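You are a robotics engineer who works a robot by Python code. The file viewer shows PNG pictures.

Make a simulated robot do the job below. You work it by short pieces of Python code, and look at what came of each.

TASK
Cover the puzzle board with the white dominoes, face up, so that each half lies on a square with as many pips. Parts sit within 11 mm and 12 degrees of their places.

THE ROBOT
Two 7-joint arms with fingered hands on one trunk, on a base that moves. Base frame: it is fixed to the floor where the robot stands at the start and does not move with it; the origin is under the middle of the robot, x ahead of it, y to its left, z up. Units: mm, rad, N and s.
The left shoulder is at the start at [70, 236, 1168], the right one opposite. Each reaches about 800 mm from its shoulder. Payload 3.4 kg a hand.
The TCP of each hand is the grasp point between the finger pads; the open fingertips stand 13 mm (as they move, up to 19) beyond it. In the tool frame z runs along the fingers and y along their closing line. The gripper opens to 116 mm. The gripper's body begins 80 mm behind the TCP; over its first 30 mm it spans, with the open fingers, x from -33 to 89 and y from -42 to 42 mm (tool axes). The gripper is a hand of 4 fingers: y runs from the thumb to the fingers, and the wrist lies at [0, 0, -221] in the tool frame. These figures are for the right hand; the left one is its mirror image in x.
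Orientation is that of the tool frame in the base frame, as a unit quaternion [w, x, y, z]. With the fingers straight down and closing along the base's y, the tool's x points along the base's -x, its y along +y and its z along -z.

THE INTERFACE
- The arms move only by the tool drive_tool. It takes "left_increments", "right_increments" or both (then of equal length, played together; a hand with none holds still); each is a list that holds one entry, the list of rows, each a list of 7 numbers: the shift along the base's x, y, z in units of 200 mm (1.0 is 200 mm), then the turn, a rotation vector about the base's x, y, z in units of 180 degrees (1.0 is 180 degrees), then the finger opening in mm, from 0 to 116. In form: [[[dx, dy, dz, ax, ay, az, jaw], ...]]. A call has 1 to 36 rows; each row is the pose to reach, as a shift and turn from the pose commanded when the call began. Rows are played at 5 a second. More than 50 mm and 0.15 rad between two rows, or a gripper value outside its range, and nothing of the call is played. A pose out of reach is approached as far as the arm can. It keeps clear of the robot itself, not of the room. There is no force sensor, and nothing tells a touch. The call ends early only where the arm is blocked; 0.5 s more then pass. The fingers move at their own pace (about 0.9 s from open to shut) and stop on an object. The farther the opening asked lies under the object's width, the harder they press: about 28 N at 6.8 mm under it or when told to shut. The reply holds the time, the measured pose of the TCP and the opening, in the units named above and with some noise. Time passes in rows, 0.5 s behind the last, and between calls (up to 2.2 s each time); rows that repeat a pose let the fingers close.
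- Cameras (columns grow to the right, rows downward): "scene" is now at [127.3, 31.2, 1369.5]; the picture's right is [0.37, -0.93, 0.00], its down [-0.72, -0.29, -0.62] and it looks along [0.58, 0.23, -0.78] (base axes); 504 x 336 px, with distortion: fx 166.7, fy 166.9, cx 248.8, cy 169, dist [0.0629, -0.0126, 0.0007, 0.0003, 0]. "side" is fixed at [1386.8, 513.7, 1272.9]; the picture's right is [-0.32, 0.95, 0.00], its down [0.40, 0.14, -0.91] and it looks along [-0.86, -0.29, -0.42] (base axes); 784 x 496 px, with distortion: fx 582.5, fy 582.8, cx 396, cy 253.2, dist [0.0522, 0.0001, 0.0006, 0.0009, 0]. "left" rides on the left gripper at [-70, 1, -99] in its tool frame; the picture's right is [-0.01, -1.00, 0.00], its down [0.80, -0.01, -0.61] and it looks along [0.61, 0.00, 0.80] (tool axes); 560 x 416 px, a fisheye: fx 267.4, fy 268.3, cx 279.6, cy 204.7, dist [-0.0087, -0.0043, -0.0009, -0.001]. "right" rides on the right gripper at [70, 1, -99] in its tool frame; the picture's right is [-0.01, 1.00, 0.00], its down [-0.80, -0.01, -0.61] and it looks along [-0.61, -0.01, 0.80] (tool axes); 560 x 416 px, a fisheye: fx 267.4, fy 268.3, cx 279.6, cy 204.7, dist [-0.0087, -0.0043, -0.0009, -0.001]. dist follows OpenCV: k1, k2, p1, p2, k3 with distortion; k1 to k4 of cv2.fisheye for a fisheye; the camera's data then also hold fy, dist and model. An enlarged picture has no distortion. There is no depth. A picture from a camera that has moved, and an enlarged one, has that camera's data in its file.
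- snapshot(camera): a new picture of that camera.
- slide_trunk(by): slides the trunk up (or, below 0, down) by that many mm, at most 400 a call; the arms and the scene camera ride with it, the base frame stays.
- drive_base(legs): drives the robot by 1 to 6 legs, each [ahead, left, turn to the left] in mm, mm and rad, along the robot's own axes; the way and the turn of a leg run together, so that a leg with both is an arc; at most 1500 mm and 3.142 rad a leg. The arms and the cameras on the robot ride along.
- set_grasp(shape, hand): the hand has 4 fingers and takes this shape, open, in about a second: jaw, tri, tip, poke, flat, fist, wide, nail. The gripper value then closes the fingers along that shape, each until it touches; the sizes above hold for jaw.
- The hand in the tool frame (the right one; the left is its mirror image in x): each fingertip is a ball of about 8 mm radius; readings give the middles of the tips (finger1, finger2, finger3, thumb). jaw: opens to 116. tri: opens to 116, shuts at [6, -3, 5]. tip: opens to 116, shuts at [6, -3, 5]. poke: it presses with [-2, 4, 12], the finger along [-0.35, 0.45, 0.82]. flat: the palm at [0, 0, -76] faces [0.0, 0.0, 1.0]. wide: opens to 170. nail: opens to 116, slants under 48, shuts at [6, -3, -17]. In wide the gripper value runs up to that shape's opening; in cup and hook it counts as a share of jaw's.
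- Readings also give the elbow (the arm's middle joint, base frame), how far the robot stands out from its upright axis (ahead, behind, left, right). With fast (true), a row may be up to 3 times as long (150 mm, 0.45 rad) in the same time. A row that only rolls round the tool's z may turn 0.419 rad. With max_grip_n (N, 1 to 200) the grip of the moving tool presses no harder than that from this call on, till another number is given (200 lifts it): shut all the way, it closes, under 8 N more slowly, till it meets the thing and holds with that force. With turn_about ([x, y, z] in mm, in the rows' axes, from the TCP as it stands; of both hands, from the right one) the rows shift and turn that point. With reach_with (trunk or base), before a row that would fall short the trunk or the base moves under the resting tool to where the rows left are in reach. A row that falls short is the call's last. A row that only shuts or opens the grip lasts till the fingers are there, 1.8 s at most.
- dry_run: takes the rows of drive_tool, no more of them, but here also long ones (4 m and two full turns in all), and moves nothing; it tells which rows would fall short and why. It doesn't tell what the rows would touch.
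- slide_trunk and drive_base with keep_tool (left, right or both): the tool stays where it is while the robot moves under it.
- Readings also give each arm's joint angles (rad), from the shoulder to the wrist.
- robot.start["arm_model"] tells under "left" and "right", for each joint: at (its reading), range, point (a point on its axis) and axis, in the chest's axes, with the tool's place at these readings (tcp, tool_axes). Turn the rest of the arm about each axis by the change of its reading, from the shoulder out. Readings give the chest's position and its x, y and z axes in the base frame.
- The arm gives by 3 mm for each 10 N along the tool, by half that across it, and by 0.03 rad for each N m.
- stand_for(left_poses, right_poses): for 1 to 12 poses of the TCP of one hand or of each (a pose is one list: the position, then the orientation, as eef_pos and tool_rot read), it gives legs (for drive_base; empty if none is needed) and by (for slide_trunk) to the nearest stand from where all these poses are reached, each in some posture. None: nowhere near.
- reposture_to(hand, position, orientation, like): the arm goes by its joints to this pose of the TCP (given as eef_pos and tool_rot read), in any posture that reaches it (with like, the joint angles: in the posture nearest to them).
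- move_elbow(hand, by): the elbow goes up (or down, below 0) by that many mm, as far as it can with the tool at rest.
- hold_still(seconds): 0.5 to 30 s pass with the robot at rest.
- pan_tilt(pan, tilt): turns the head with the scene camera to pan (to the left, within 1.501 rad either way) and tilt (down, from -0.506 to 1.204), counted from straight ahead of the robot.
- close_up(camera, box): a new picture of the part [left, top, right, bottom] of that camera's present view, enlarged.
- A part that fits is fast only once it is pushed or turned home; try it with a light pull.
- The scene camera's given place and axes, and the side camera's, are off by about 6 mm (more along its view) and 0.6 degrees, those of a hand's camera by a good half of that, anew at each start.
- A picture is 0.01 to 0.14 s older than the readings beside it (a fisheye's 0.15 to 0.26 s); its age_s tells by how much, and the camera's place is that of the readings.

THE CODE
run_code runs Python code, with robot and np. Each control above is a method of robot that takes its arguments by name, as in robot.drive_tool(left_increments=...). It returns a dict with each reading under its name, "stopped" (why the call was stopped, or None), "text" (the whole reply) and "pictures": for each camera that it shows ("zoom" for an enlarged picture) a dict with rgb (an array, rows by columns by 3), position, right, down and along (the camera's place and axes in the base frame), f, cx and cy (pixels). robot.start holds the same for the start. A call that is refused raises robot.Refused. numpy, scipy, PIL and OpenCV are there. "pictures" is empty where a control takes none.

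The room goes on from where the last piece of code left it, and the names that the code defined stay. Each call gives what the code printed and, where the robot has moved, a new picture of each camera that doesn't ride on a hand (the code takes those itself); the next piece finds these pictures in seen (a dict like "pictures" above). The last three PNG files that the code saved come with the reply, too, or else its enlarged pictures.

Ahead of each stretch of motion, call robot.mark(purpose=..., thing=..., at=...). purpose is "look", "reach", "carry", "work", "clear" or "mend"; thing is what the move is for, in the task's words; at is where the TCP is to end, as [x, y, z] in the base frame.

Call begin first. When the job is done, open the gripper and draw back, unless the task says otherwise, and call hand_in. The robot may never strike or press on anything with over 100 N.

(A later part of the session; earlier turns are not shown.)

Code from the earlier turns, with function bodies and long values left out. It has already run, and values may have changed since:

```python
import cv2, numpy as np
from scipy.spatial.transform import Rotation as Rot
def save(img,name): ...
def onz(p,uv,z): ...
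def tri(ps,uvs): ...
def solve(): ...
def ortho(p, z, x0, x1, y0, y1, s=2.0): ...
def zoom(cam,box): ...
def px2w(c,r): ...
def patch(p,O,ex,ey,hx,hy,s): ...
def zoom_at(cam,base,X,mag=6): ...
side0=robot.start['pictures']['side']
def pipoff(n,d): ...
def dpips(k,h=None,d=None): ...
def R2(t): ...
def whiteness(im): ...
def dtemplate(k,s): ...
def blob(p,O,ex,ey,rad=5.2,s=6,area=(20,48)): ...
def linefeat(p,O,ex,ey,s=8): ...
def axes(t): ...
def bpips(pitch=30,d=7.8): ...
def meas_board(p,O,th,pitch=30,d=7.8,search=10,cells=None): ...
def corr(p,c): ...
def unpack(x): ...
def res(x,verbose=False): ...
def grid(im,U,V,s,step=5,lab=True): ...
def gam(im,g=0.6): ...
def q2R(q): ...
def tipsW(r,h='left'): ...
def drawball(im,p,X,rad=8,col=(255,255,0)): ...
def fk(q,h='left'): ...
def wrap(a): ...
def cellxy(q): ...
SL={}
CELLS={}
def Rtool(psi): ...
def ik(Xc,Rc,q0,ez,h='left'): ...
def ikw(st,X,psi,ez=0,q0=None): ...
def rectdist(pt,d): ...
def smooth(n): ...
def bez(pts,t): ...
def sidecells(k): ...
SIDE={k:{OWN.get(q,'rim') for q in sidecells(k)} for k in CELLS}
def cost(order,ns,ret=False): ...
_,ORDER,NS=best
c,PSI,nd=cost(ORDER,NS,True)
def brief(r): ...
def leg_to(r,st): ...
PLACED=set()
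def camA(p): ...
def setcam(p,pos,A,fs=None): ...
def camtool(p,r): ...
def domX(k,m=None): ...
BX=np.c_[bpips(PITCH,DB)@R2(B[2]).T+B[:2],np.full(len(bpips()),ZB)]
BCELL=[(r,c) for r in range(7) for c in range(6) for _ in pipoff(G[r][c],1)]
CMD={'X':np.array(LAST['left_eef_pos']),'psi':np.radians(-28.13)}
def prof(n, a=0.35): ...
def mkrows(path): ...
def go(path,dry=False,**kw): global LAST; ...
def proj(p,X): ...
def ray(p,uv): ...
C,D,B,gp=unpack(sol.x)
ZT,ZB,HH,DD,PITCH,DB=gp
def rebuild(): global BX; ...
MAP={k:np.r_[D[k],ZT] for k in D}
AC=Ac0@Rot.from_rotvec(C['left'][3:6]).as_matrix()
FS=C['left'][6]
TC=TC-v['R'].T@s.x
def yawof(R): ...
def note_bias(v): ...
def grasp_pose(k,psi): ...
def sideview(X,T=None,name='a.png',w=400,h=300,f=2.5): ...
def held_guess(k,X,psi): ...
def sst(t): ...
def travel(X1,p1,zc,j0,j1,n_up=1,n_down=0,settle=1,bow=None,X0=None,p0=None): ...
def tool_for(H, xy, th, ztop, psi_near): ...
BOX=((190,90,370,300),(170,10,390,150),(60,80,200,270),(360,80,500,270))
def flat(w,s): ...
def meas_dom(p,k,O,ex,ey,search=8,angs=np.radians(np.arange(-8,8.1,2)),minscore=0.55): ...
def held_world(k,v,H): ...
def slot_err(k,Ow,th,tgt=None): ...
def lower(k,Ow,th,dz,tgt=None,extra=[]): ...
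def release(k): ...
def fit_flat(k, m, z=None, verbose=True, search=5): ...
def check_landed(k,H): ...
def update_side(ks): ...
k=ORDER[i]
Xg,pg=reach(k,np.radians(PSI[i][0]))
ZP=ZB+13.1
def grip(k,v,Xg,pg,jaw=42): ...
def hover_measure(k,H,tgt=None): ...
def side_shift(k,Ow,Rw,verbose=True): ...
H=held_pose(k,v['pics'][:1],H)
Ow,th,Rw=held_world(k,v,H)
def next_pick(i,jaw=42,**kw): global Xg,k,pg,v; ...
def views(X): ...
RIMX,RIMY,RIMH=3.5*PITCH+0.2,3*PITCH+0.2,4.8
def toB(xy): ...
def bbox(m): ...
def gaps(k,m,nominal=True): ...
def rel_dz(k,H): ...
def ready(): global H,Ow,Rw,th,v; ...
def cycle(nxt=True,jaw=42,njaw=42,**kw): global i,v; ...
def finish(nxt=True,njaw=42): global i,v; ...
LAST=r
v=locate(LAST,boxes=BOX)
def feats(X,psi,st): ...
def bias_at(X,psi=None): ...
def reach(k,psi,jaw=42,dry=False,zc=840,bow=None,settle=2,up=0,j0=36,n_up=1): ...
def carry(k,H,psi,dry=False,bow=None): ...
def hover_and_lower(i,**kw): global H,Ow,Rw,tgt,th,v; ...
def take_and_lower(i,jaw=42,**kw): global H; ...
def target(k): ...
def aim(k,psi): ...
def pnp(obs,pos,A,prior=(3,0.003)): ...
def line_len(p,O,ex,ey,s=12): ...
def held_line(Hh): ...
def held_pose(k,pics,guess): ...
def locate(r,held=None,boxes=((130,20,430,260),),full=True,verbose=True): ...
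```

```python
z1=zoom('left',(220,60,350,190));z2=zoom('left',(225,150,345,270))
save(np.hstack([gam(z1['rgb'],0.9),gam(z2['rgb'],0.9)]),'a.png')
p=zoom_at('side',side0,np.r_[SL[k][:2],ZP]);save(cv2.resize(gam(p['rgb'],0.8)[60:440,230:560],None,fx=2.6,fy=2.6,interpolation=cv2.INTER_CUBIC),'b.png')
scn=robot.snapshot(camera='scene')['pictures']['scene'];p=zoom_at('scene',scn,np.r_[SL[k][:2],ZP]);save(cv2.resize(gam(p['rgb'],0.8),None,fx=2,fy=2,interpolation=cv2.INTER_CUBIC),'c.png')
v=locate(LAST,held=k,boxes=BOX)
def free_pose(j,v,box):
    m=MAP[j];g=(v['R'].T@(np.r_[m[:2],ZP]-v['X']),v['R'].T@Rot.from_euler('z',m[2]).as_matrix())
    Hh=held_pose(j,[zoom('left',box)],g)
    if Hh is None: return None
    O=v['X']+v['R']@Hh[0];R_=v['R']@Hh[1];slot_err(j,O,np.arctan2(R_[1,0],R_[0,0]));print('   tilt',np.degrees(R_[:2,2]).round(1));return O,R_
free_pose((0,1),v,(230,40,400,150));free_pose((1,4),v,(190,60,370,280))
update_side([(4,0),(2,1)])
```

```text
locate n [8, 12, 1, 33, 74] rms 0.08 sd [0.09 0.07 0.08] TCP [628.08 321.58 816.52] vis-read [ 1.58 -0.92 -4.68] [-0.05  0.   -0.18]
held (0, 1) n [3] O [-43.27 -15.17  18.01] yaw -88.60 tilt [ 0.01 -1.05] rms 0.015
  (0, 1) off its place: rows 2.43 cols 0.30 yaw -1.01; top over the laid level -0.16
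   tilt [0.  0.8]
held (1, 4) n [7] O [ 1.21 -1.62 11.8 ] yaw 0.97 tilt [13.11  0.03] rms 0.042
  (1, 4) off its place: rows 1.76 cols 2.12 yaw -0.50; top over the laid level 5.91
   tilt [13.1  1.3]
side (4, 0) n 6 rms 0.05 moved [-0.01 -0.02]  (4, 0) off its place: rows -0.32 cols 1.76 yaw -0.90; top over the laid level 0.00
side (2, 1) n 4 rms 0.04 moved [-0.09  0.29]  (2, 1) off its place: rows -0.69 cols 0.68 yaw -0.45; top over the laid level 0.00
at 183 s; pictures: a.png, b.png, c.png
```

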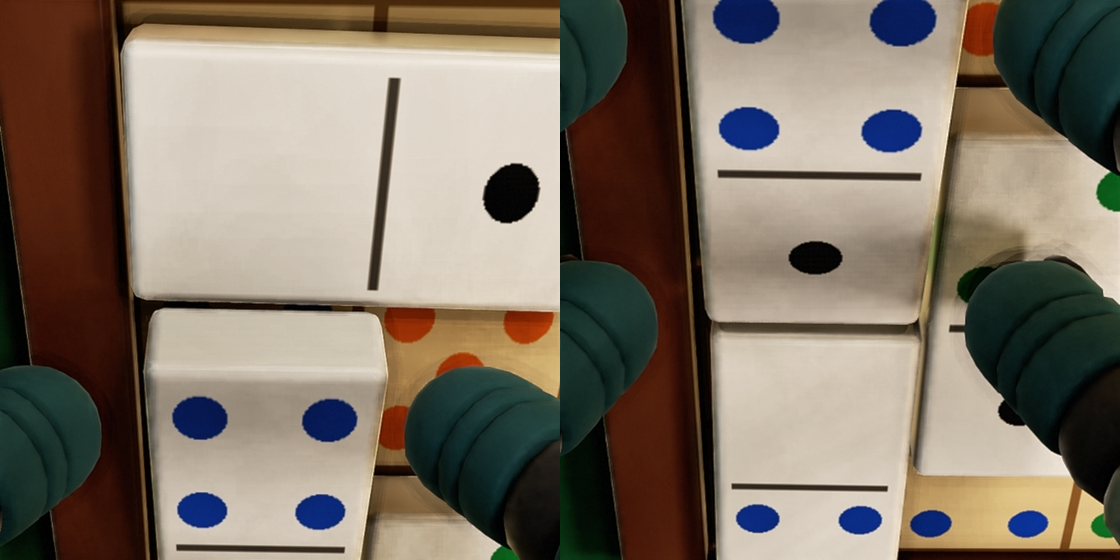

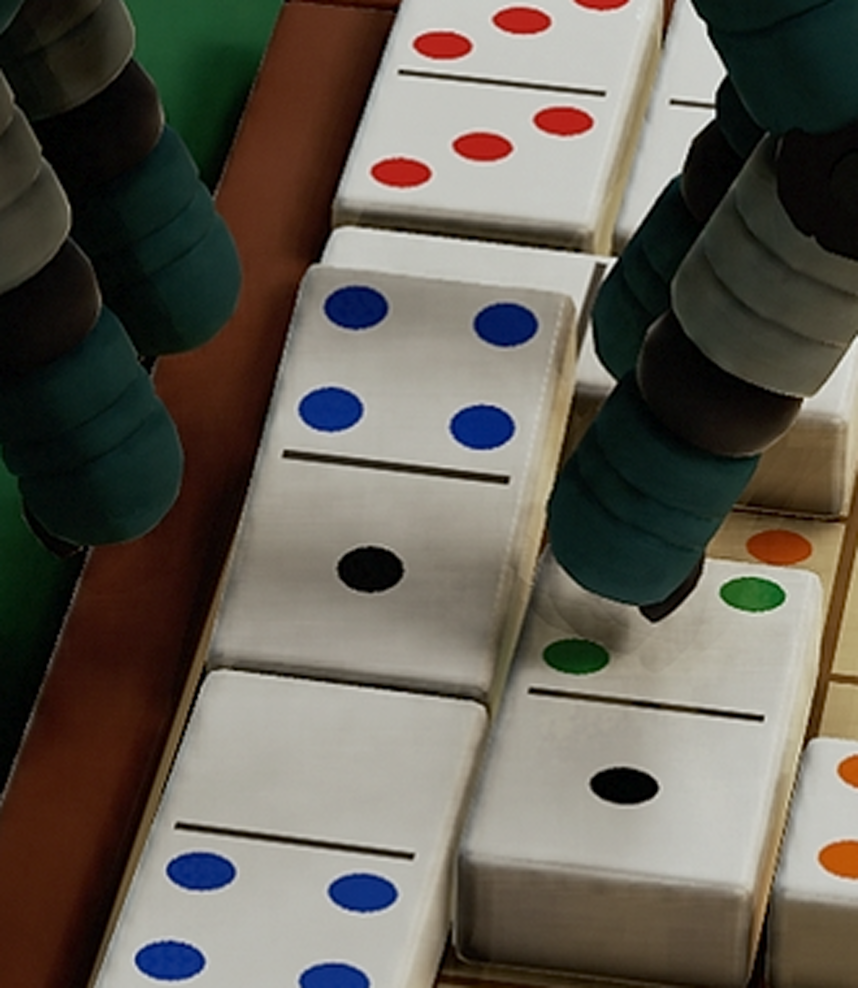

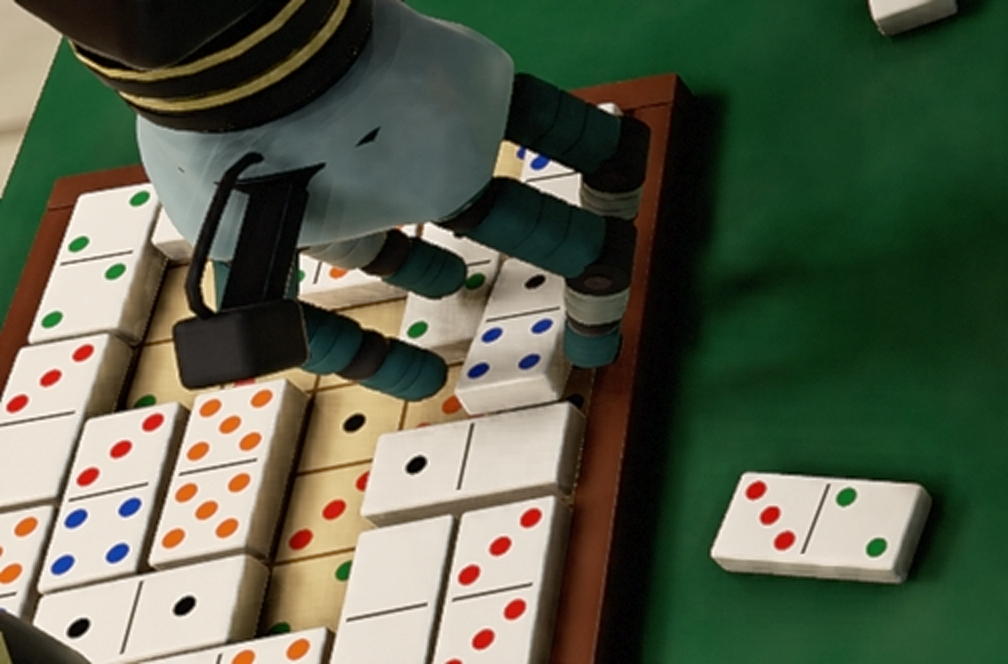

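```python
er,ec=axes(B[2]);X0=CMD['X'].copy();p0=CMD['psi']
cur=R2(-B[2])@(v['X'][:2]-SL[k][:2]);print('TCP in slot',cur,v['X'][2])
def W_(r_,c_,z_): return X0+(r_-cur[0])*er+(c_-cur[1])*ec+[0,0,z_-v['X'][2]]
path=[(W_(-6,0.8,817),p0,36),(W_(-25,1.2,817),p0,36),(W_(-47,1.5,817),p0,36),(W_(-57,1.6,816.5),p0,36),(W_(-58,1.6,816),p0,34),(W_(-58,1.6,815),p0,20),(W_(-57.5,1.6,814.7),p0,4),(W_(-57,1.6,814.7),p0,4),(W_(-56.5,1.6,814.7),p0,4)]
print(go(path,dry=True).split('\n')[0])
robot.mark(purpose='mend',thing='white domino 1-4',at=[float(a) for a in (v['X']+W_(-51.3,1.6,814.7)-X0).round()])
r=go(path)
MAP[(0,1)][:2]=SL[(0,1)][:2]+R2(B[2])@[2.43,0.3];MAP[(0,1)][2]=SL[(0,1)][2]-np.radians(1.0)
v=locate(LAST,held=k,boxes=BOX);cur=R2(-B[2])@(v['X'][:2]-SL[k][:2]);print('TCP in slot',cur,v['X'][2],LAST['left_fingertips'])
views(np.r_[SL[k][:2],ZP]-20*er)
```

```text
TCP in slot [0.585 0.422] 816.5173265221069
every row is in reach
t 186.4 stop None read-cmd [-0.4  4.   0.4] [-0.12  0.11  0.25] w 4.7 q [0.59, 2.094, -1.393, 2.192, 1.552, -0.742, -0.806] el [389.1, 416.1, 1265.3] chest z 1168.7
locate n [10, 9, 7, 40, 65] rms 0.07 sd [0.07 0.07 0.07] TCP [570.46 315.5  816.49] vis-read [-0.74 -1.6  -2.81] [-0.03  0.01 -0.19]
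TCP in slot [-57.353   1.048] 816.4911291157739 [[-19.6, 9.9, 3.9], [19.2, 10.1, 4.9], [19.6, -9.7, 4.5], [-18.7, -10.3, 4.7]]
at 186 s; pictures: scene, side, a.png
```

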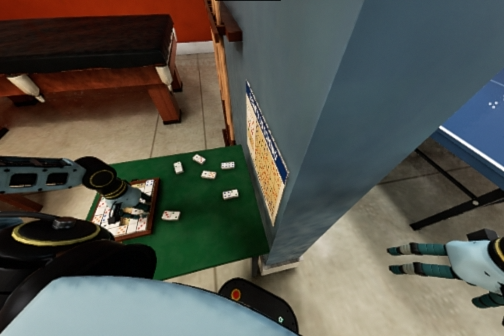

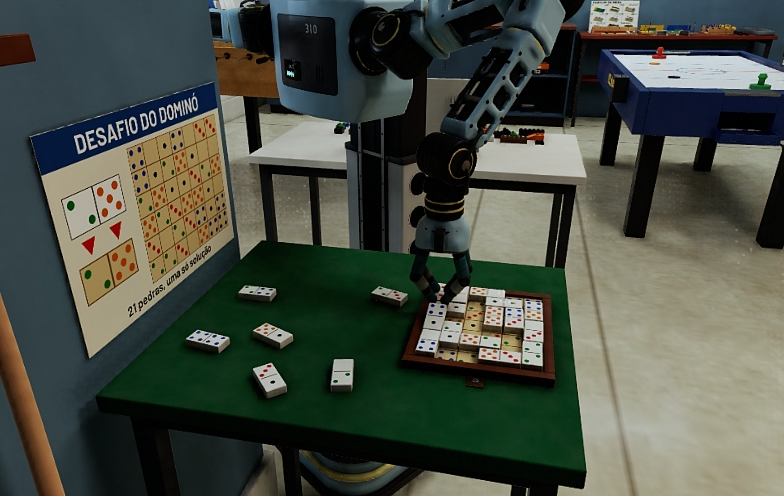

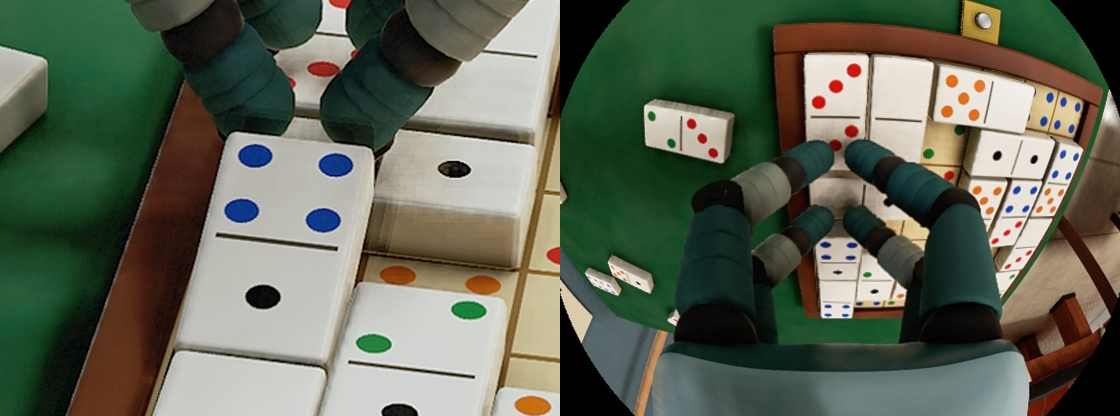

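```python
X0=CMD['X'].copy()
r=go([(W_(-55.5,1.6,815),p0,4),(W_(-53.5,1.6,814.8),p0,4),(W_(-52.2,1.6,814.8),p0,4),(W_(-51.3,1.6,814.8),p0,4),(W_(-51.2,1.6,814.8),p0,4)])
v=locate(LAST,held=k,boxes=BOX);cur=R2(-B[2])@(v['X'][:2]-SL[k][:2]);print('TCP in slot',cur,v['X'][2])
views(np.r_[SL[k][:2],ZP]-20*er)
MAP[k]=np.r_[SL[k][:2]+R2(B[2])@[1.5,2],SL[k][2],ZP]
print(fit_flat(k,MAP[k]))
```

```text
t 187.5 stop None read-cmd [-1.5  2.9  0.5] [-0.12  0.11  0.25] w 4.6 q [0.59, 2.079, -1.384, 2.169, 1.56, -0.75, -0.817] el [392.3, 416.7, 1263.6] chest z 1168.7
locate n [10, 10, 7, 42, 68] rms 0.08 sd [0.07 0.06 0.06] TCP [575.52 316.62 814.15] vis-read [-0.68 -0.68 -3.55] [-0.    0.03 -0.17]
TCP in slot [-52.196   1.583] 814.1530611369511
(array([628.177, 323.346,  -3.038, 798.822]), np.float64(0.07363714957650694), 7)
at 188 s; pictures: scene, side, a.png
```

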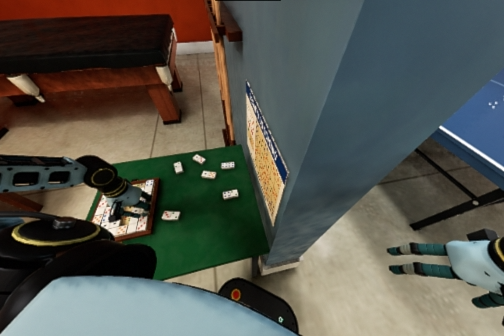

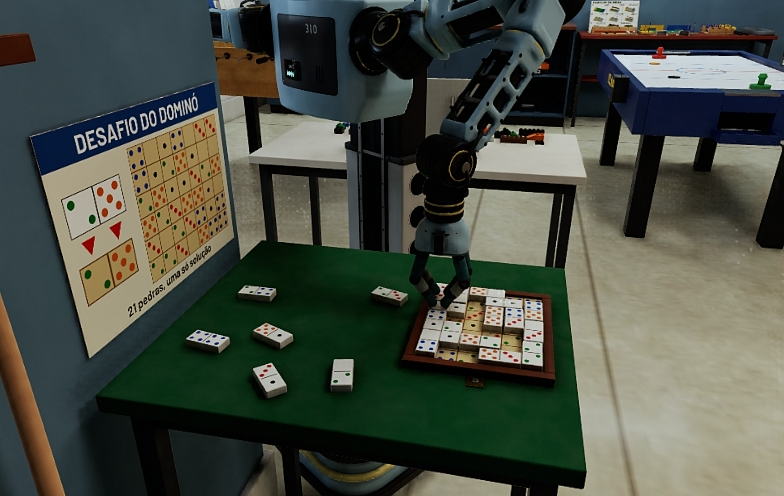

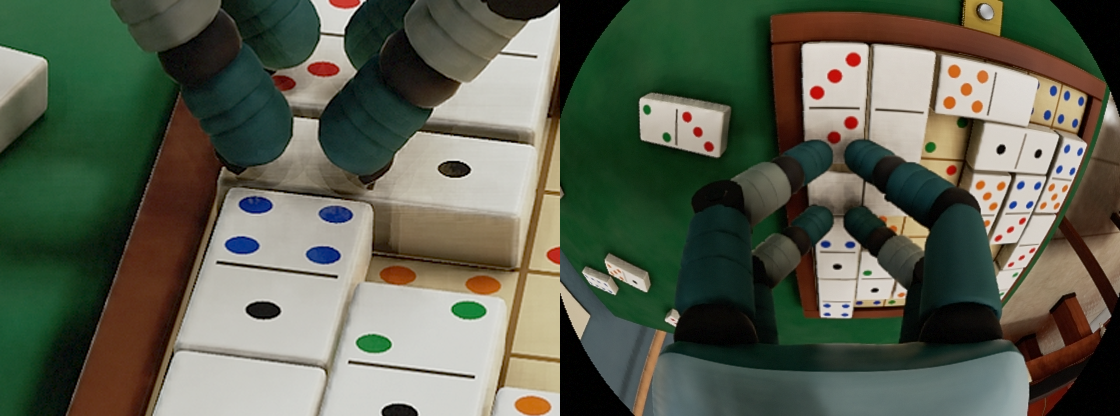

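```python
update_side([(1,4),(4,0),(2,1),(3,3),(0,0),(0,1)])
X0=CMD['X'].copy();cur=cur+[0.3,0]
robot.mark(purpose='mend',thing='white domino 0-1',at=[float(a) for a in (v['X']+W_(-62,15.4,812)-X0).round()])
r=go([(W_(-54,5.5,816),p0,4),(W_(-57.5,12.5,816),p0,4),(W_(-59,15.4,814.3),p0,4),(W_(-59,15.4,812.3),p0,4),(W_(-59.3,15.4,811.7),p0,4),(W_(-60.6,15.4,811.7),p0,4),(W_(-61.9,15.4,811.7),p0,4),(W_(-62.3,15.4,811.7),p0,4)])
v=locate(LAST,held=(0,1),boxes=BOX);cur=R2(-B[2])@(v['X'][:2]-SL[k][:2]);print('TCP in slot',cur,v['X'][2])
views(np.r_[SL[k][:2],ZP]-40*er)
def line_fit(j):
    m=MAP[j];O=np.r_[m[:2],ZP];p=corr(zoom_at('side',side0,O),C['side']);ex,ey=axes(m[2]);lf=linefeat(p,O,ex,ey);print(j,'line',lf)
line_fit((0,1));update_side([(0,1),(1,4)])
```

```text
side (1, 4) n 7 rms 0.07 moved [-0.63  0.09]  (1, 4) off its place: rows 0.88 cols 2.16 yaw -0.70; top over the laid level 0.00
side (4, 0) n 6 rms 0.05 moved [-0.05 -0.07]  (4, 0) off its place: rows -0.38 cols 1.69 yaw -0.90; top over the laid level 0.00
side (2, 1) n 5 rms 0.05 moved [-0.05 -0.09]  (2, 1) off its place: rows -0.75 cols 0.60 yaw -0.42; top over the laid level 0.00
side: cannot see (3, 3)
side: cannot see (0, 0)
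side: cannot see (0, 1)
t 189.4 stop None read-cmd [-2.   3.7  2.9] [-0.11 -0.01  0.25] w 4.7 q [0.62, 2.112, -1.456, 2.173, 1.559, -0.714, -0.86] el [383.1, 417.7, 1266.3] chest z 1171.6
locate n [15, 11, 7, 34, 68] rms 0.08 sd [0.06 0.06 0.06] TCP [566.06 329.83 813.09] vis-read [ 2.36 -0.77 -4.51] [-0.03 -0.02 -0.18]
TCP in slot [-60.066  15.791] 813.0936628456436
(0, 1) line None
side: cannot see (0, 1)
side (1, 4) n 7 rms 0.05 moved [0.05 0.08]  (1, 4) off its place: rows 0.94 cols 2.23 yaw -0.68; top over the laid level 0.00
at 189 s; pictures: scene, side, a.png
```

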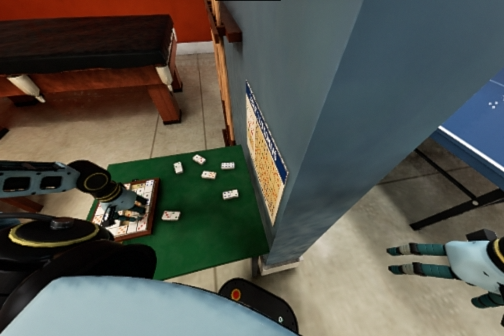

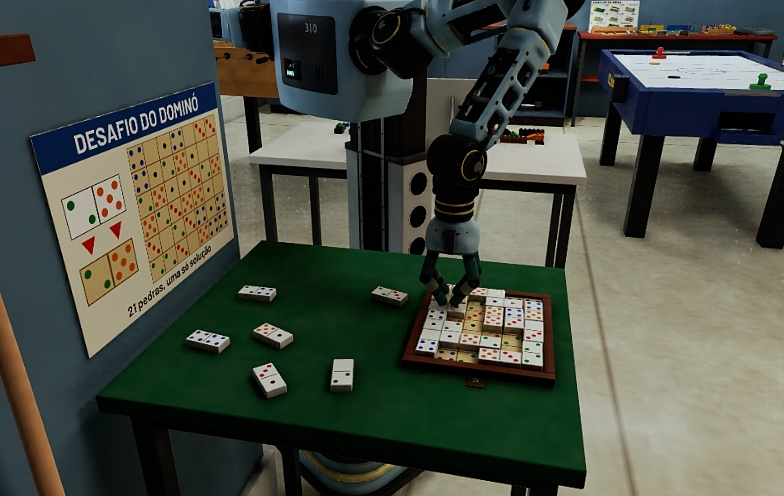

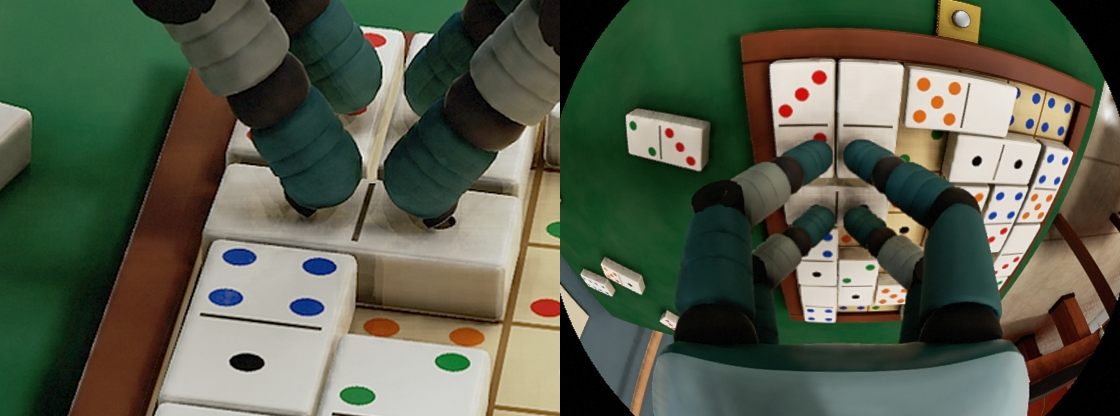

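```python
def topview(j,cam='side',h=40,s=10,p=None):
    O=np.r_[SL[j][:2],ZP]
    if p is None: p=corr(zoom_at('side',side0,O),C['side'])
    im,ok,U,V=patch(p,O,-ec,er,h,h,s);im=grid(gam(im,0.8),U,V,s)
    lo,hi=bbox(SL[j]);c=toB(SL[j]);lo-=c;hi-=c
    cv2.rectangle(im,(int((h-hi[1])*s),int((h-hi[0])*s)),(int((h-lo[1])*s),int((h-lo[0])*s)),(0,255,255),1);return im
save(np.hstack([topview((0,1),s=8),topview((0,1),s=8,p=setcam(v['pics'][0],v['pos'],v['A'],FS))]),'a.png')
```

```text
at 189 s; pictures: a.png
```

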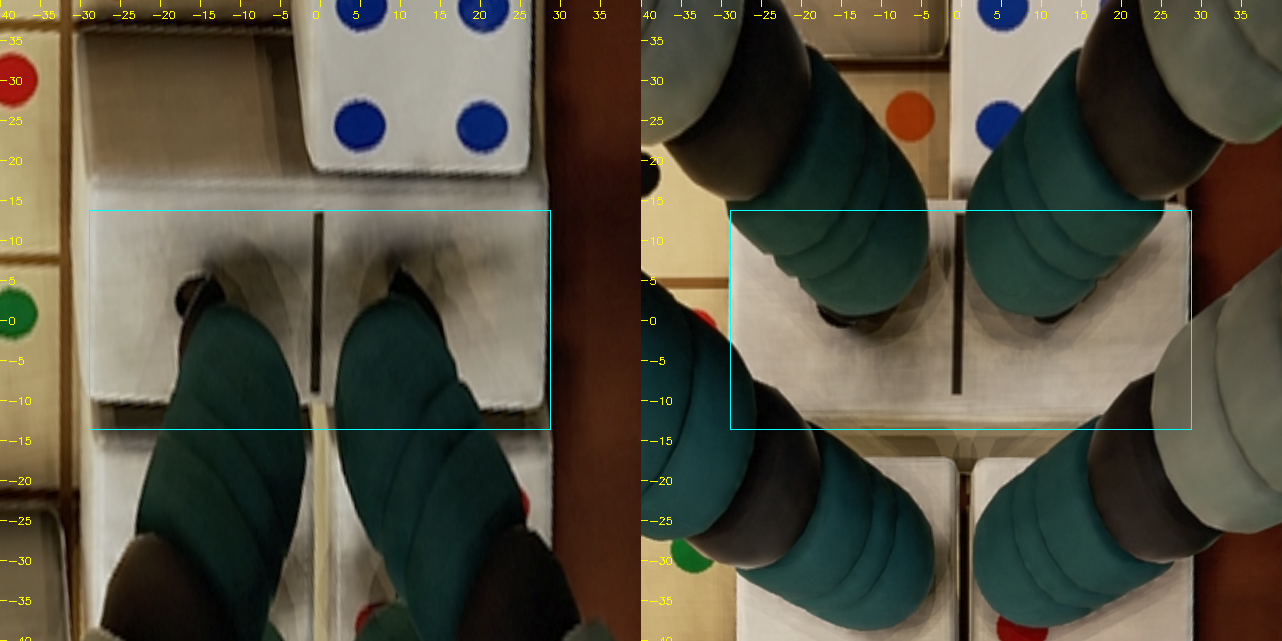

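```python
X0=CMD['X'].copy()
r=go([(X0+d*er+[0,0,z_],p0,4) for d,z_ in ((0,-1.3),(-1,-1.4),(-2.1,-1.4),(-2.7,-1.4),(-2.7,-1.4))]);print(r['left_fingertips'])
v=locate(LAST,held=(0,1),boxes=BOX);cur=R2(-B[2])@(v['X'][:2]-SL[k][:2]);print('TCP in slot',cur,v['X'][2])
save(np.hstack([topview((0,1),s=8),topview((0,1),s=8,p=setcam(v['pics'][0],v['pos'],v['A'],FS))]),'a.png')
```

```text
t 190.8 stop None read-cmd [-2.7  3.2  3.2] [-0.12  0.11  0.25] w 3.9 q [0.616, 2.115, -1.459, 2.182, 1.553, -0.712, -0.855] el [383.1, 417.7, 1266.3] chest z 1171.6
[[-18.5, 8.7, 5.2], [19.2, 9.3, 3.5], [19.6, -9.7, 4.5], [-18.7, -9.8, 4.4]]
locate n [15, 9, 7, 34, 66] rms 0.10 sd [0.06 0.07 0.06] TCP [562.39 328.94 812.96] vis-read [ 1.99 -0.86 -3.54] [ 0.01  0.04 -0.19]
TCP in slot [-63.812  15.339] 812.9580934039608
at 191 s; pictures: scene, side, a.png
```

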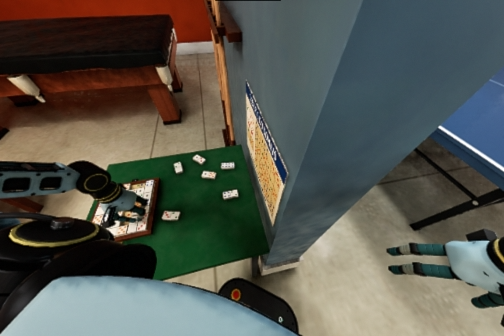

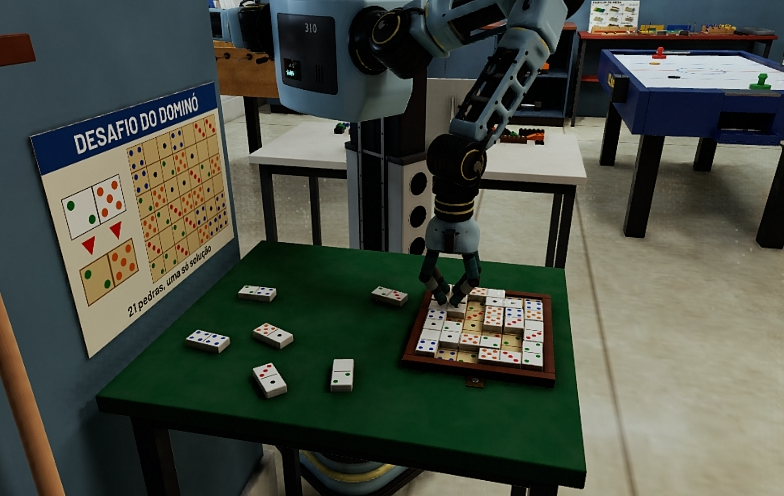

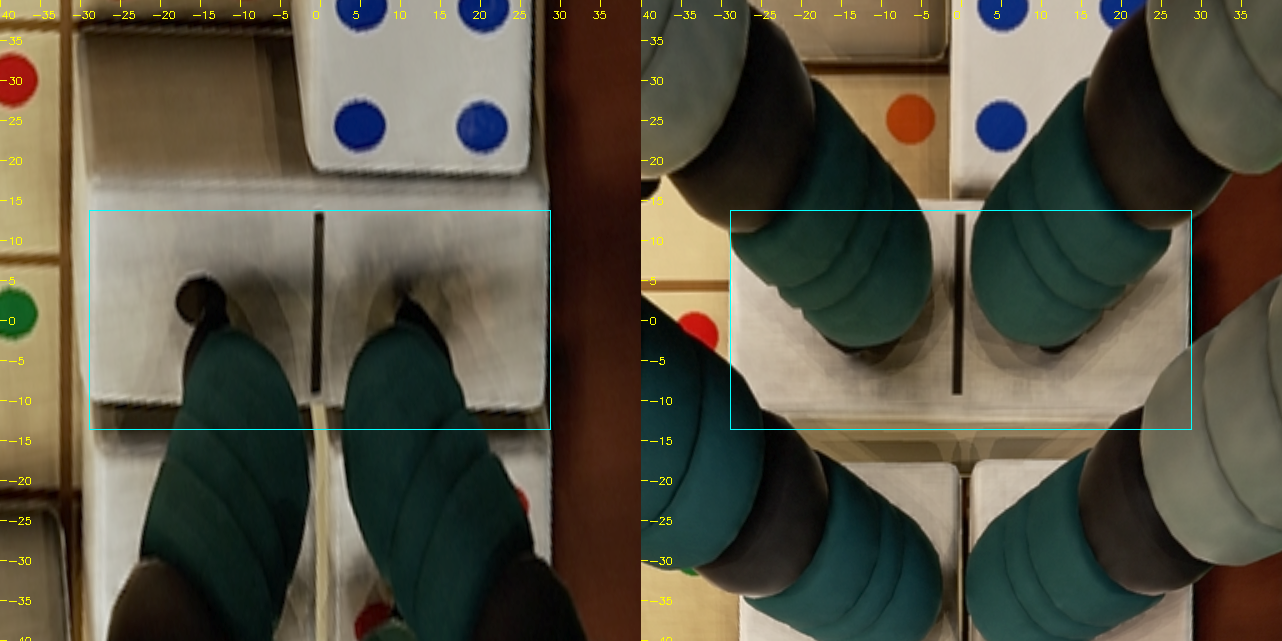

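```python
DEPTH=0.3
def rel_dz(k,H):
    top=ZB
    if 'rim' in SIDE[k]: top=ZB+RIMH
    if SIDE[k]&PLACED: top=ZP
    if top==ZB: return 0.2
    return top+0.3+(13.9-H[0][2])-ZP
def survey(verbose=True):
    out=[]
    for j in sorted(PLACED):
        f=fit_flat(j,MAP[j],verbose=False,search=4)
        if f is not None and f[1]<0.2:
            mv=np.linalg.norm(f[0][:2]-MAP[j][:2]);MAP[j]=f[0];e=toB(f[0])-toB(SL[j])
            out.append('%d-%d (%.1f %.1f %.1f)%s'%(j[0],j[1],e[0],e[1],np.degrees(wrap(f[0][2]-SL[j][2])),' MOVED %.1f'%mv if mv>0.5 else ''))
        else: out.append('%d-%d unseen'%j)
    if verbose: print('survey:','; '.join(out))
def next_pick(i,jaw=42,**kw):
    global Xg,pg,v,k
    k=ORDER[i];o=reach(k,np.radians(PSI[i][0]),jaw=jaw,**kw)
    if o is None: return False
    Xg,pg=o
    survey()
    v=locate(LAST,boxes=BOX);note_bias(v);e=v['X']-Xg;print('grasp err',e.round(2))
    return np.abs(e[:2]).max()<5 and abs(e[2])<3
def aim(k,psi): return target(k)
i=15;ok=next_pick(i,j0=4,n_up=2);print(ok);views(Xg);print(gaps(k,target(k),nominal=False))
```

```text
t 194.6 stop None read-cmd [-2.1  2.7  0.9] [ 0.    0.   -0.01] w 41.6 q [0.911, 0.944, -0.988, 1.086, 1.232, -1.419, -0.162] el [554.4, 279.3, 1074.4] chest z 1171.8
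survey: 0-0 (-0.8 -0.6 -0.0) MOVED 0.8; 0-1 (2.1 0.4 -1.0); 0-5 (1.2 -0.5 0.0); 1-1 (-0.1 -1.9 0.9); 1-4 (1.1 2.2 -0.7); 2-1 (-0.6 0.7 -0.4); 2-2 (-0.6 -1.3 -0.4); 2-5 (-0.8 -0.1 -0.6); 3-0 (0.3 0.5 -0.6); 3-3 (-0.5 -0.2 -0.3); 3-4 (-1.2 1.0 1.5); 3-5 (0.9 -0.4 0.2); 4-0 (-0.3 1.8 -0.9); 5-4 (0.2 0.3 -0.2); 5-5 (0.1 -0.2 -0.1)
locate n [6, 3, 0, 0, 22] rms 0.08 sd [0.36 0.14 0.46] TCP [827.41 146.65 793.13] vis-read [ 2.71  0.15 -3.77] [-0.04 -0.1  -0.18]
   bias [ 0.65  2.82 -2.91] yaw -0.19 tilt [-0.04 -0.1 ]
grasp err [-0.01  0.88 -0.04]
True
(array([[ 2.258,  2.258],
       [ 2.414, 99.   ]]), [[(5, 5), (2, 5)], [(2, 1), None]])
at 195 s; pictures: scene, side, a.png
```

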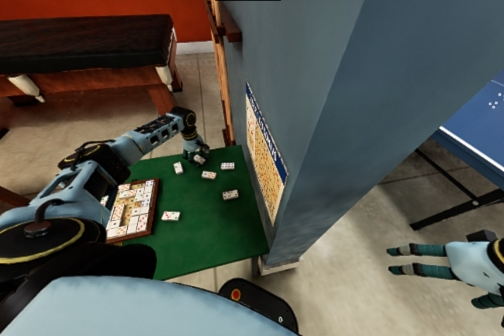

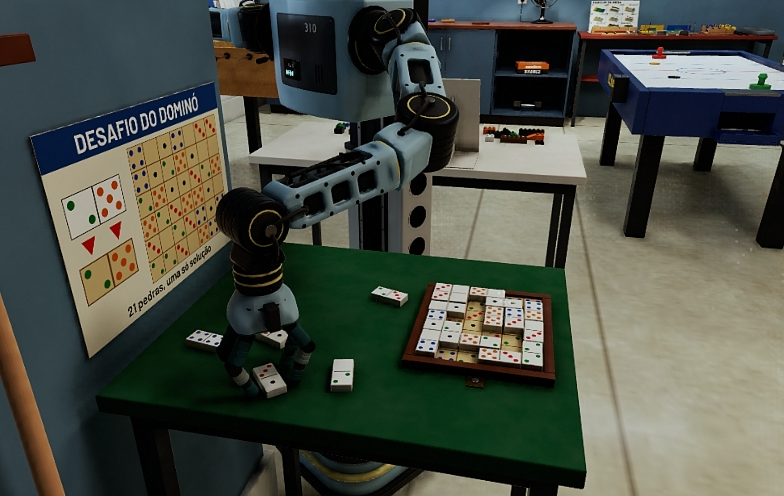

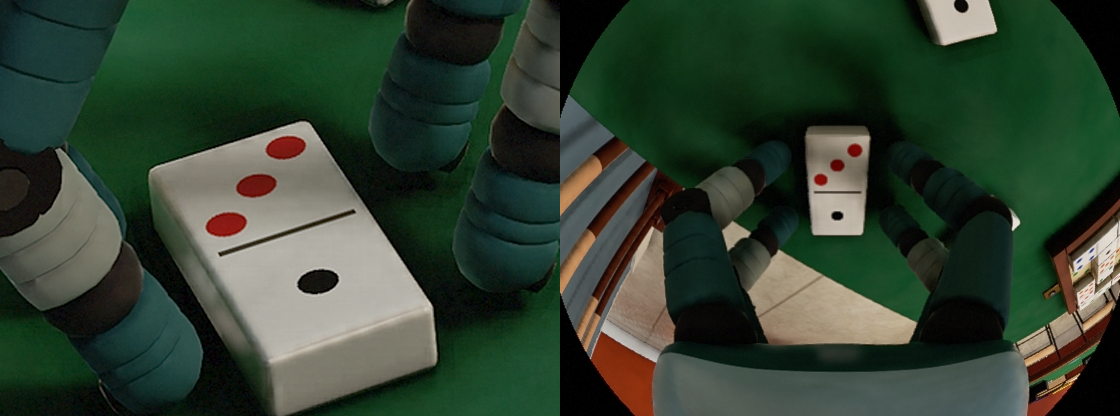

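```python
def take_and_lower(i,jaw=42,**kw):
    global H
    H,ok=grip(k,v,Xg,pg,jaw)
    if not ok or H[0][2]>5.2: print('grip not right');return False
    return hover_and_lower(i,**kw)
ok=take_and_lower(i);print(ok);views(Ow);_=sideview(Ow,name='b.png',f=2)
```

```text
t 196.0 stop None read-cmd [-2.   2.5  0.8] [ 0.    0.   -0.01] w 23.8 q [0.911, 0.944, -0.988, 1.086, 1.232, -1.419, -0.162] el [554.4, 279.3, 1074.4] chest z 1171.8
held (1, 3) n [3] O [-0.07 -0.81  3.62] yaw -1.60 tilt [0.46 0.59] rms 0.011
t 200.8 stop None read-cmd [-0.6  2.5 -0.2] [-0.18  0.32  0.22] w 23.8 q [0.648, 2.007, -1.393, 1.794, 1.838, -0.848, -2.841] el [401.1, 419.6, 1241.4] chest z 1167.0
locate n [11, 24, 23, 9, 62] rms 0.07 sd [0.11 0.1  0.07] TCP [632.59 397.55 820.89] vis-read [-1.41 -0.15 -2.51] [ 0.1  -0.05  0.1 ]
   bias [-1.99  2.32 -2.68] yaw 0.31 tilt [-0.08  0.26]
held (1, 3) n [5] O [-0.23 -0.88  3.3 ] yaw -1.49 tilt [0.74 0.2 ] rms 0.033
side n 2 shift [ 0.02  0.3  -0.11]
  (1, 3) off its place: rows 0.15 cols -0.00 yaw 0.20; top over the laid level 18.65
release height 10.9
t 201.8 stop None read-cmd [-1.3  2.5  1.2] [-0.09  0.24  0.42] w 23.9 q [0.644, 1.988, -1.405, 1.782, 1.831, -0.831, -2.838] el [403.0, 418.8, 1236.7] chest z 1167.0
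locate n [12, 19, 22, 9, 63] rms 0.07 sd [0.1  0.09 0.07] TCP [632.8  398.24 813.05] vis-read [-0.3   0.54 -3.95] [-0.09  0.07 -0.15]
held (1, 3) n [5] O [-0.3  -0.88  3.2 ] yaw -1.47 tilt [0.81 0.16] rms 0.033
side n 2 shift [ 0.09 -0.21 -0.09]
  (1, 3) off its place: rows 0.44 cols 0.20 yaw -0.06; top over the laid level 10.93
  gaps [[2.7, 1.8], [2.6, 99.0]] [[(5, 5), (2, 5)], [(2, 1), None]]
True
at 202 s; pictures: scene, side, a.png, b.png
```

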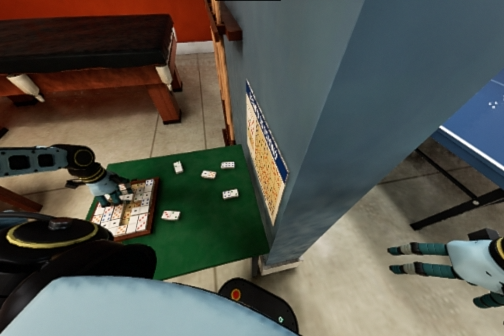

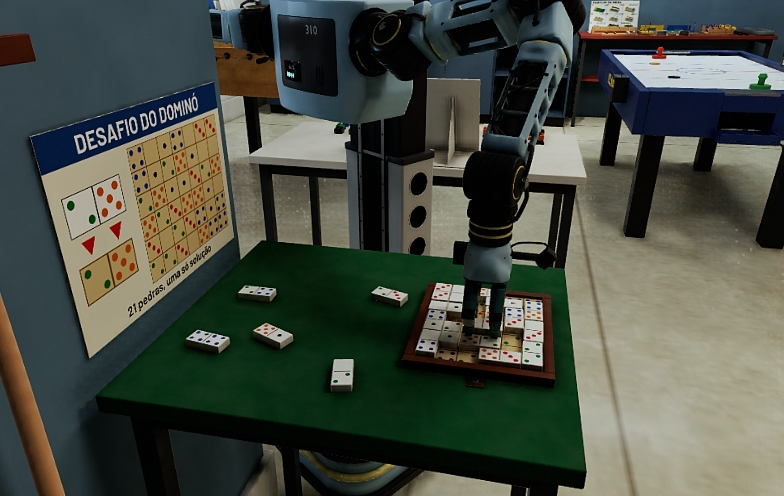

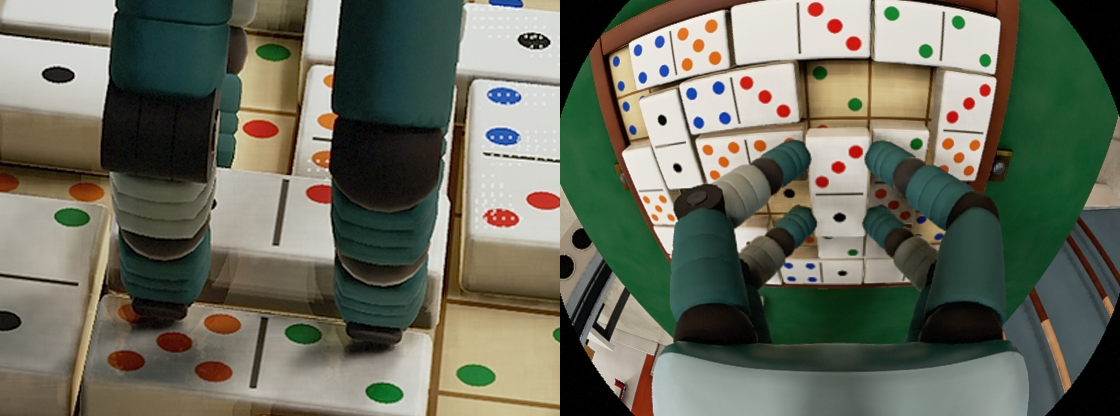

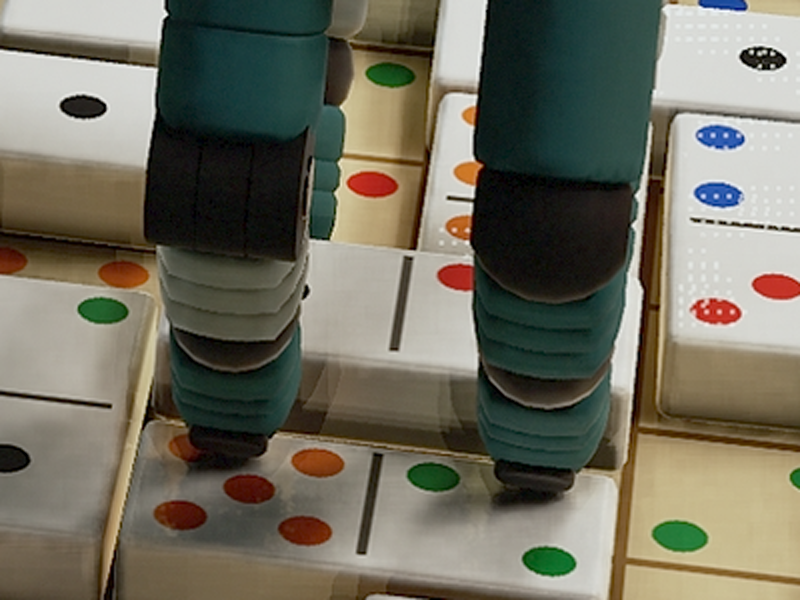

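```python
print(finish());print(gaps(k,target(k),nominal=False))
```

```text
t 203.3 stop None read-cmd [-1.8  2.6  0.2] [-0.18  0.32  0.5 ] w 34.7 q [0.644, 1.995, -1.401, 1.787, 1.833, -0.836, -2.838] el [400.6, 419.5, 1241.4] chest z 1167.0
held (1, 3) n [6] O [ 0.13 -0.77 15.13] yaw 2.61 tilt [0.58 0.69] rms 0.036
  (1, 3) off its place: rows -0.75 cols 0.50 yaw -4.14; top over the laid level -0.30
   tilt [-0.3 -0.6]
t 207.4 stop None read-cmd [-2.1  2.7  0.7] [-0.09  0.08 -0.06] w 41.3 q [0.735, 0.99, -1.091, 1.96, 1.084, -1.499, -1.656] el [534.9, 299.6, 1053.8] chest z 1170.8
survey: 0-0 (-0.8 -0.6 -0.0); 0-1 (2.1 0.3 -0.9); 0-5 (1.2 -0.5 0.0); 1-1 (-0.2 -2.0 0.9); 1-3 (-0.8 0.6 -4.3); 1-4 (0.9 2.0 -0.6); 2-1 (-0.7 0.1 -0.2) MOVED 0.5; 2-2 (-0.7 -1.4 -0.4); 2-5 (-0.4 -0.1 -0.5); 3-0 (0.1 0.5 -0.6); 3-3 (-0.5 -0.1 -0.4); 3-4 (-1.2 1.0 1.5); 3-5 (0.9 -0.4 0.2); 4-0 (-0.1 0.8 1.0) MOVED 1.0; 5-4 (0.0 0.2 -0.2); 5-5 (0.3 -0.1 -0.1)
locate n [8, 4, 0, 7, 25] rms 0.06 sd [0.2  0.28 0.22] TCP [620.17   3.52 792.71] vis-read [-0.03 -2.38 -3.59] [-0.12  0.07 -0.11]
   bias [-2.18  0.33 -2.87] yaw -0.17 tilt [-0.21  0.15]
grasp err [-0.11  0.2  -0.46]
True
(array([[2.329, 2.329],
       [1.934, 1.934]]), [[(2, 5), 'rim'], [(4, 0), (3, 5)]])
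at 207 s; pictures: scene, side, b.png, a.png
```

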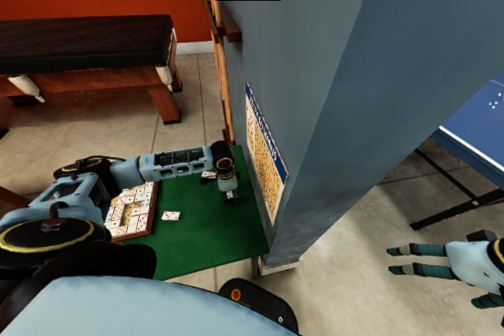

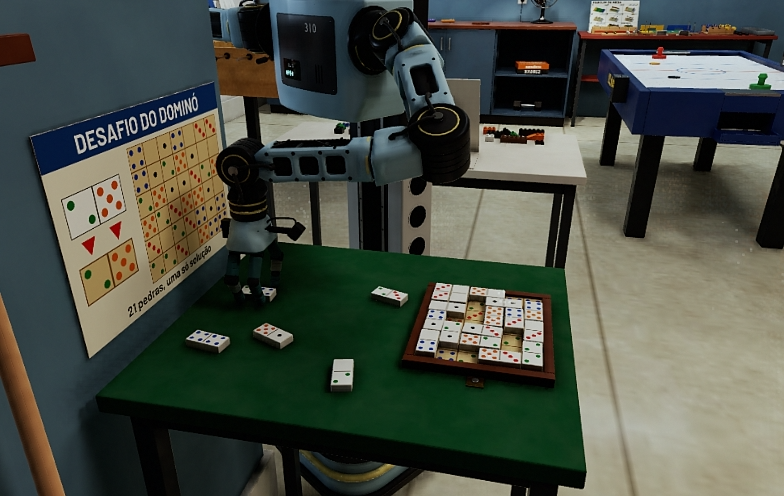

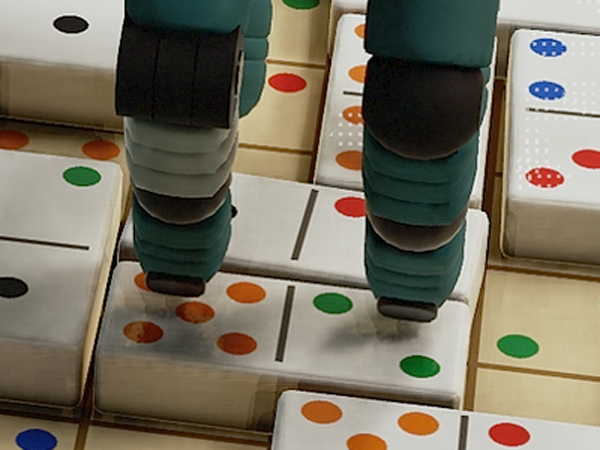

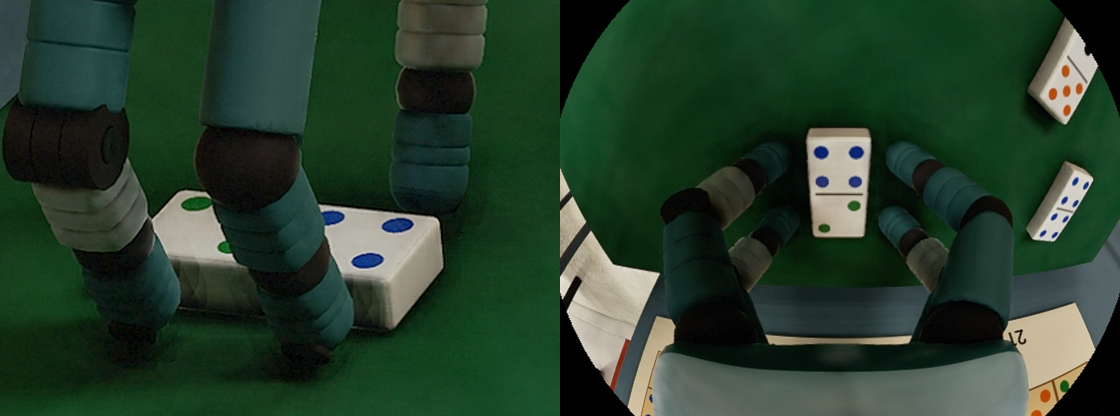

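```python
def lower(k,Ow,th,dz,tgt=None,extra=[]):
    tgt=SL[k] if tgt is None else tgt
    d=np.r_[tgt[:2],ZP+dz]-Ow;dp=wrap(tgt[2]-th);X0=CMD['X'].copy();p0=CMD['psi']
    path=[(X0+d*np.array([h,h,s]),p0+dp*h,0) for s,h in zip((0.2,0.55,0.85,1),(0.85,1,1,1))]
    return go(path+[(path[-1][0],path[-1][1],j) for j in extra],max_grip_n=4)
ORDER[17],ORDER[18],ORDER[19]=(4,4),(3,2),(1,5);PSI[17],PSI[18],PSI[19]=PSI[18],PSI[19],PSI[17];print(list(zip(ORDER,np.round(PSI)))[16:])
ok=take_and_lower(i);print(ok);views(Ow);_=sideview(Ow,name='b.png',f=2)
```

```text
[((4, 2), array([-263.,  -83.])), ((4, 4), array([-92., -83.])), ((3, 2), array([-100., -173.])), ((1, 5), array([-106.,  -83.])), ((2, 0), array([-160.,    7.]))]
t 208.8 stop None read-cmd [-2.1  2.8  0.7] [-0.09  0.08 -0.06] w 25.2 q [0.735, 0.99, -1.091, 1.96, 1.084, -1.499, -1.656] el [534.9, 299.6, 1053.8] chest z 1170.8
held (4, 2) n [6] O [ 0.48 -1.04  3.68] yaw -1.63 tilt [ 0.61 -0.02] rms 0.046
t 214.7 stop None read-cmd [-1.1  3.7  1.3] [ 0.08 -0.08  0.09] w 25.0 q [0.525, 1.82, -1.14, 1.606, 1.803, -0.976, 0.347] el [443.9, 413.0, 1211.8] chest z 1168.4
locate n [16, 7, 0, 30, 49] rms 0.08 sd [0.08 0.1  0.11] TCP [697.7  375.19 821.2 ] vis-read [ 0.7   0.79 -4.1 ] [ 0.08  0.03 -0.25]
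   bias [-0.4   4.5  -2.83] yaw -0.16 tilt [ 0.17 -0.04]
held (4, 2) n [6] O [ 0.48 -1.15  3.51] yaw -1.37 tilt [0.69 0.19] rms 0.034
side n 2 shift [ 0.07  0.27 -0.2 ]
  (4, 2) off its place: rows 0.18 cols 0.74 yaw -0.43; top over the laid level 18.68
release height 10.7
t 216.1 stop None read-cmd [-0.3  2.6  0.7] [ 0.17 -0.15  0.07] w 25.9 q [0.518, 1.799, -1.143, 1.593, 1.792, -0.963, 0.361] el [445.2, 411.2, 1206.6] chest z 1168.4
locate n [12, 3, 0, 25, 55] rms 0.09 sd [0.09 0.11 0.11] TCP [697.46 374.93 813.15] vis-read [-0.24  2.43 -3.55] [ 0.02  0.09 -0.16]
held (4, 2) n [8] O [ 0.61 -1.32  3.75] yaw -1.61 tilt [ 0.78 -0.53] rms 0.047
side n 2 shift [ 0.32 -0.89 -0.22]
  (4, 2) off its place: rows -0.14 cols -0.56 yaw 0.31; top over the laid level 10.36
  gaps [[2.0, 2.3], [1.3, 2.4]] [[(2, 5), 'rim'], [(4, 0), (3, 5)]]
True
at 216 s; pictures: scene, side, a.png, b.png
```

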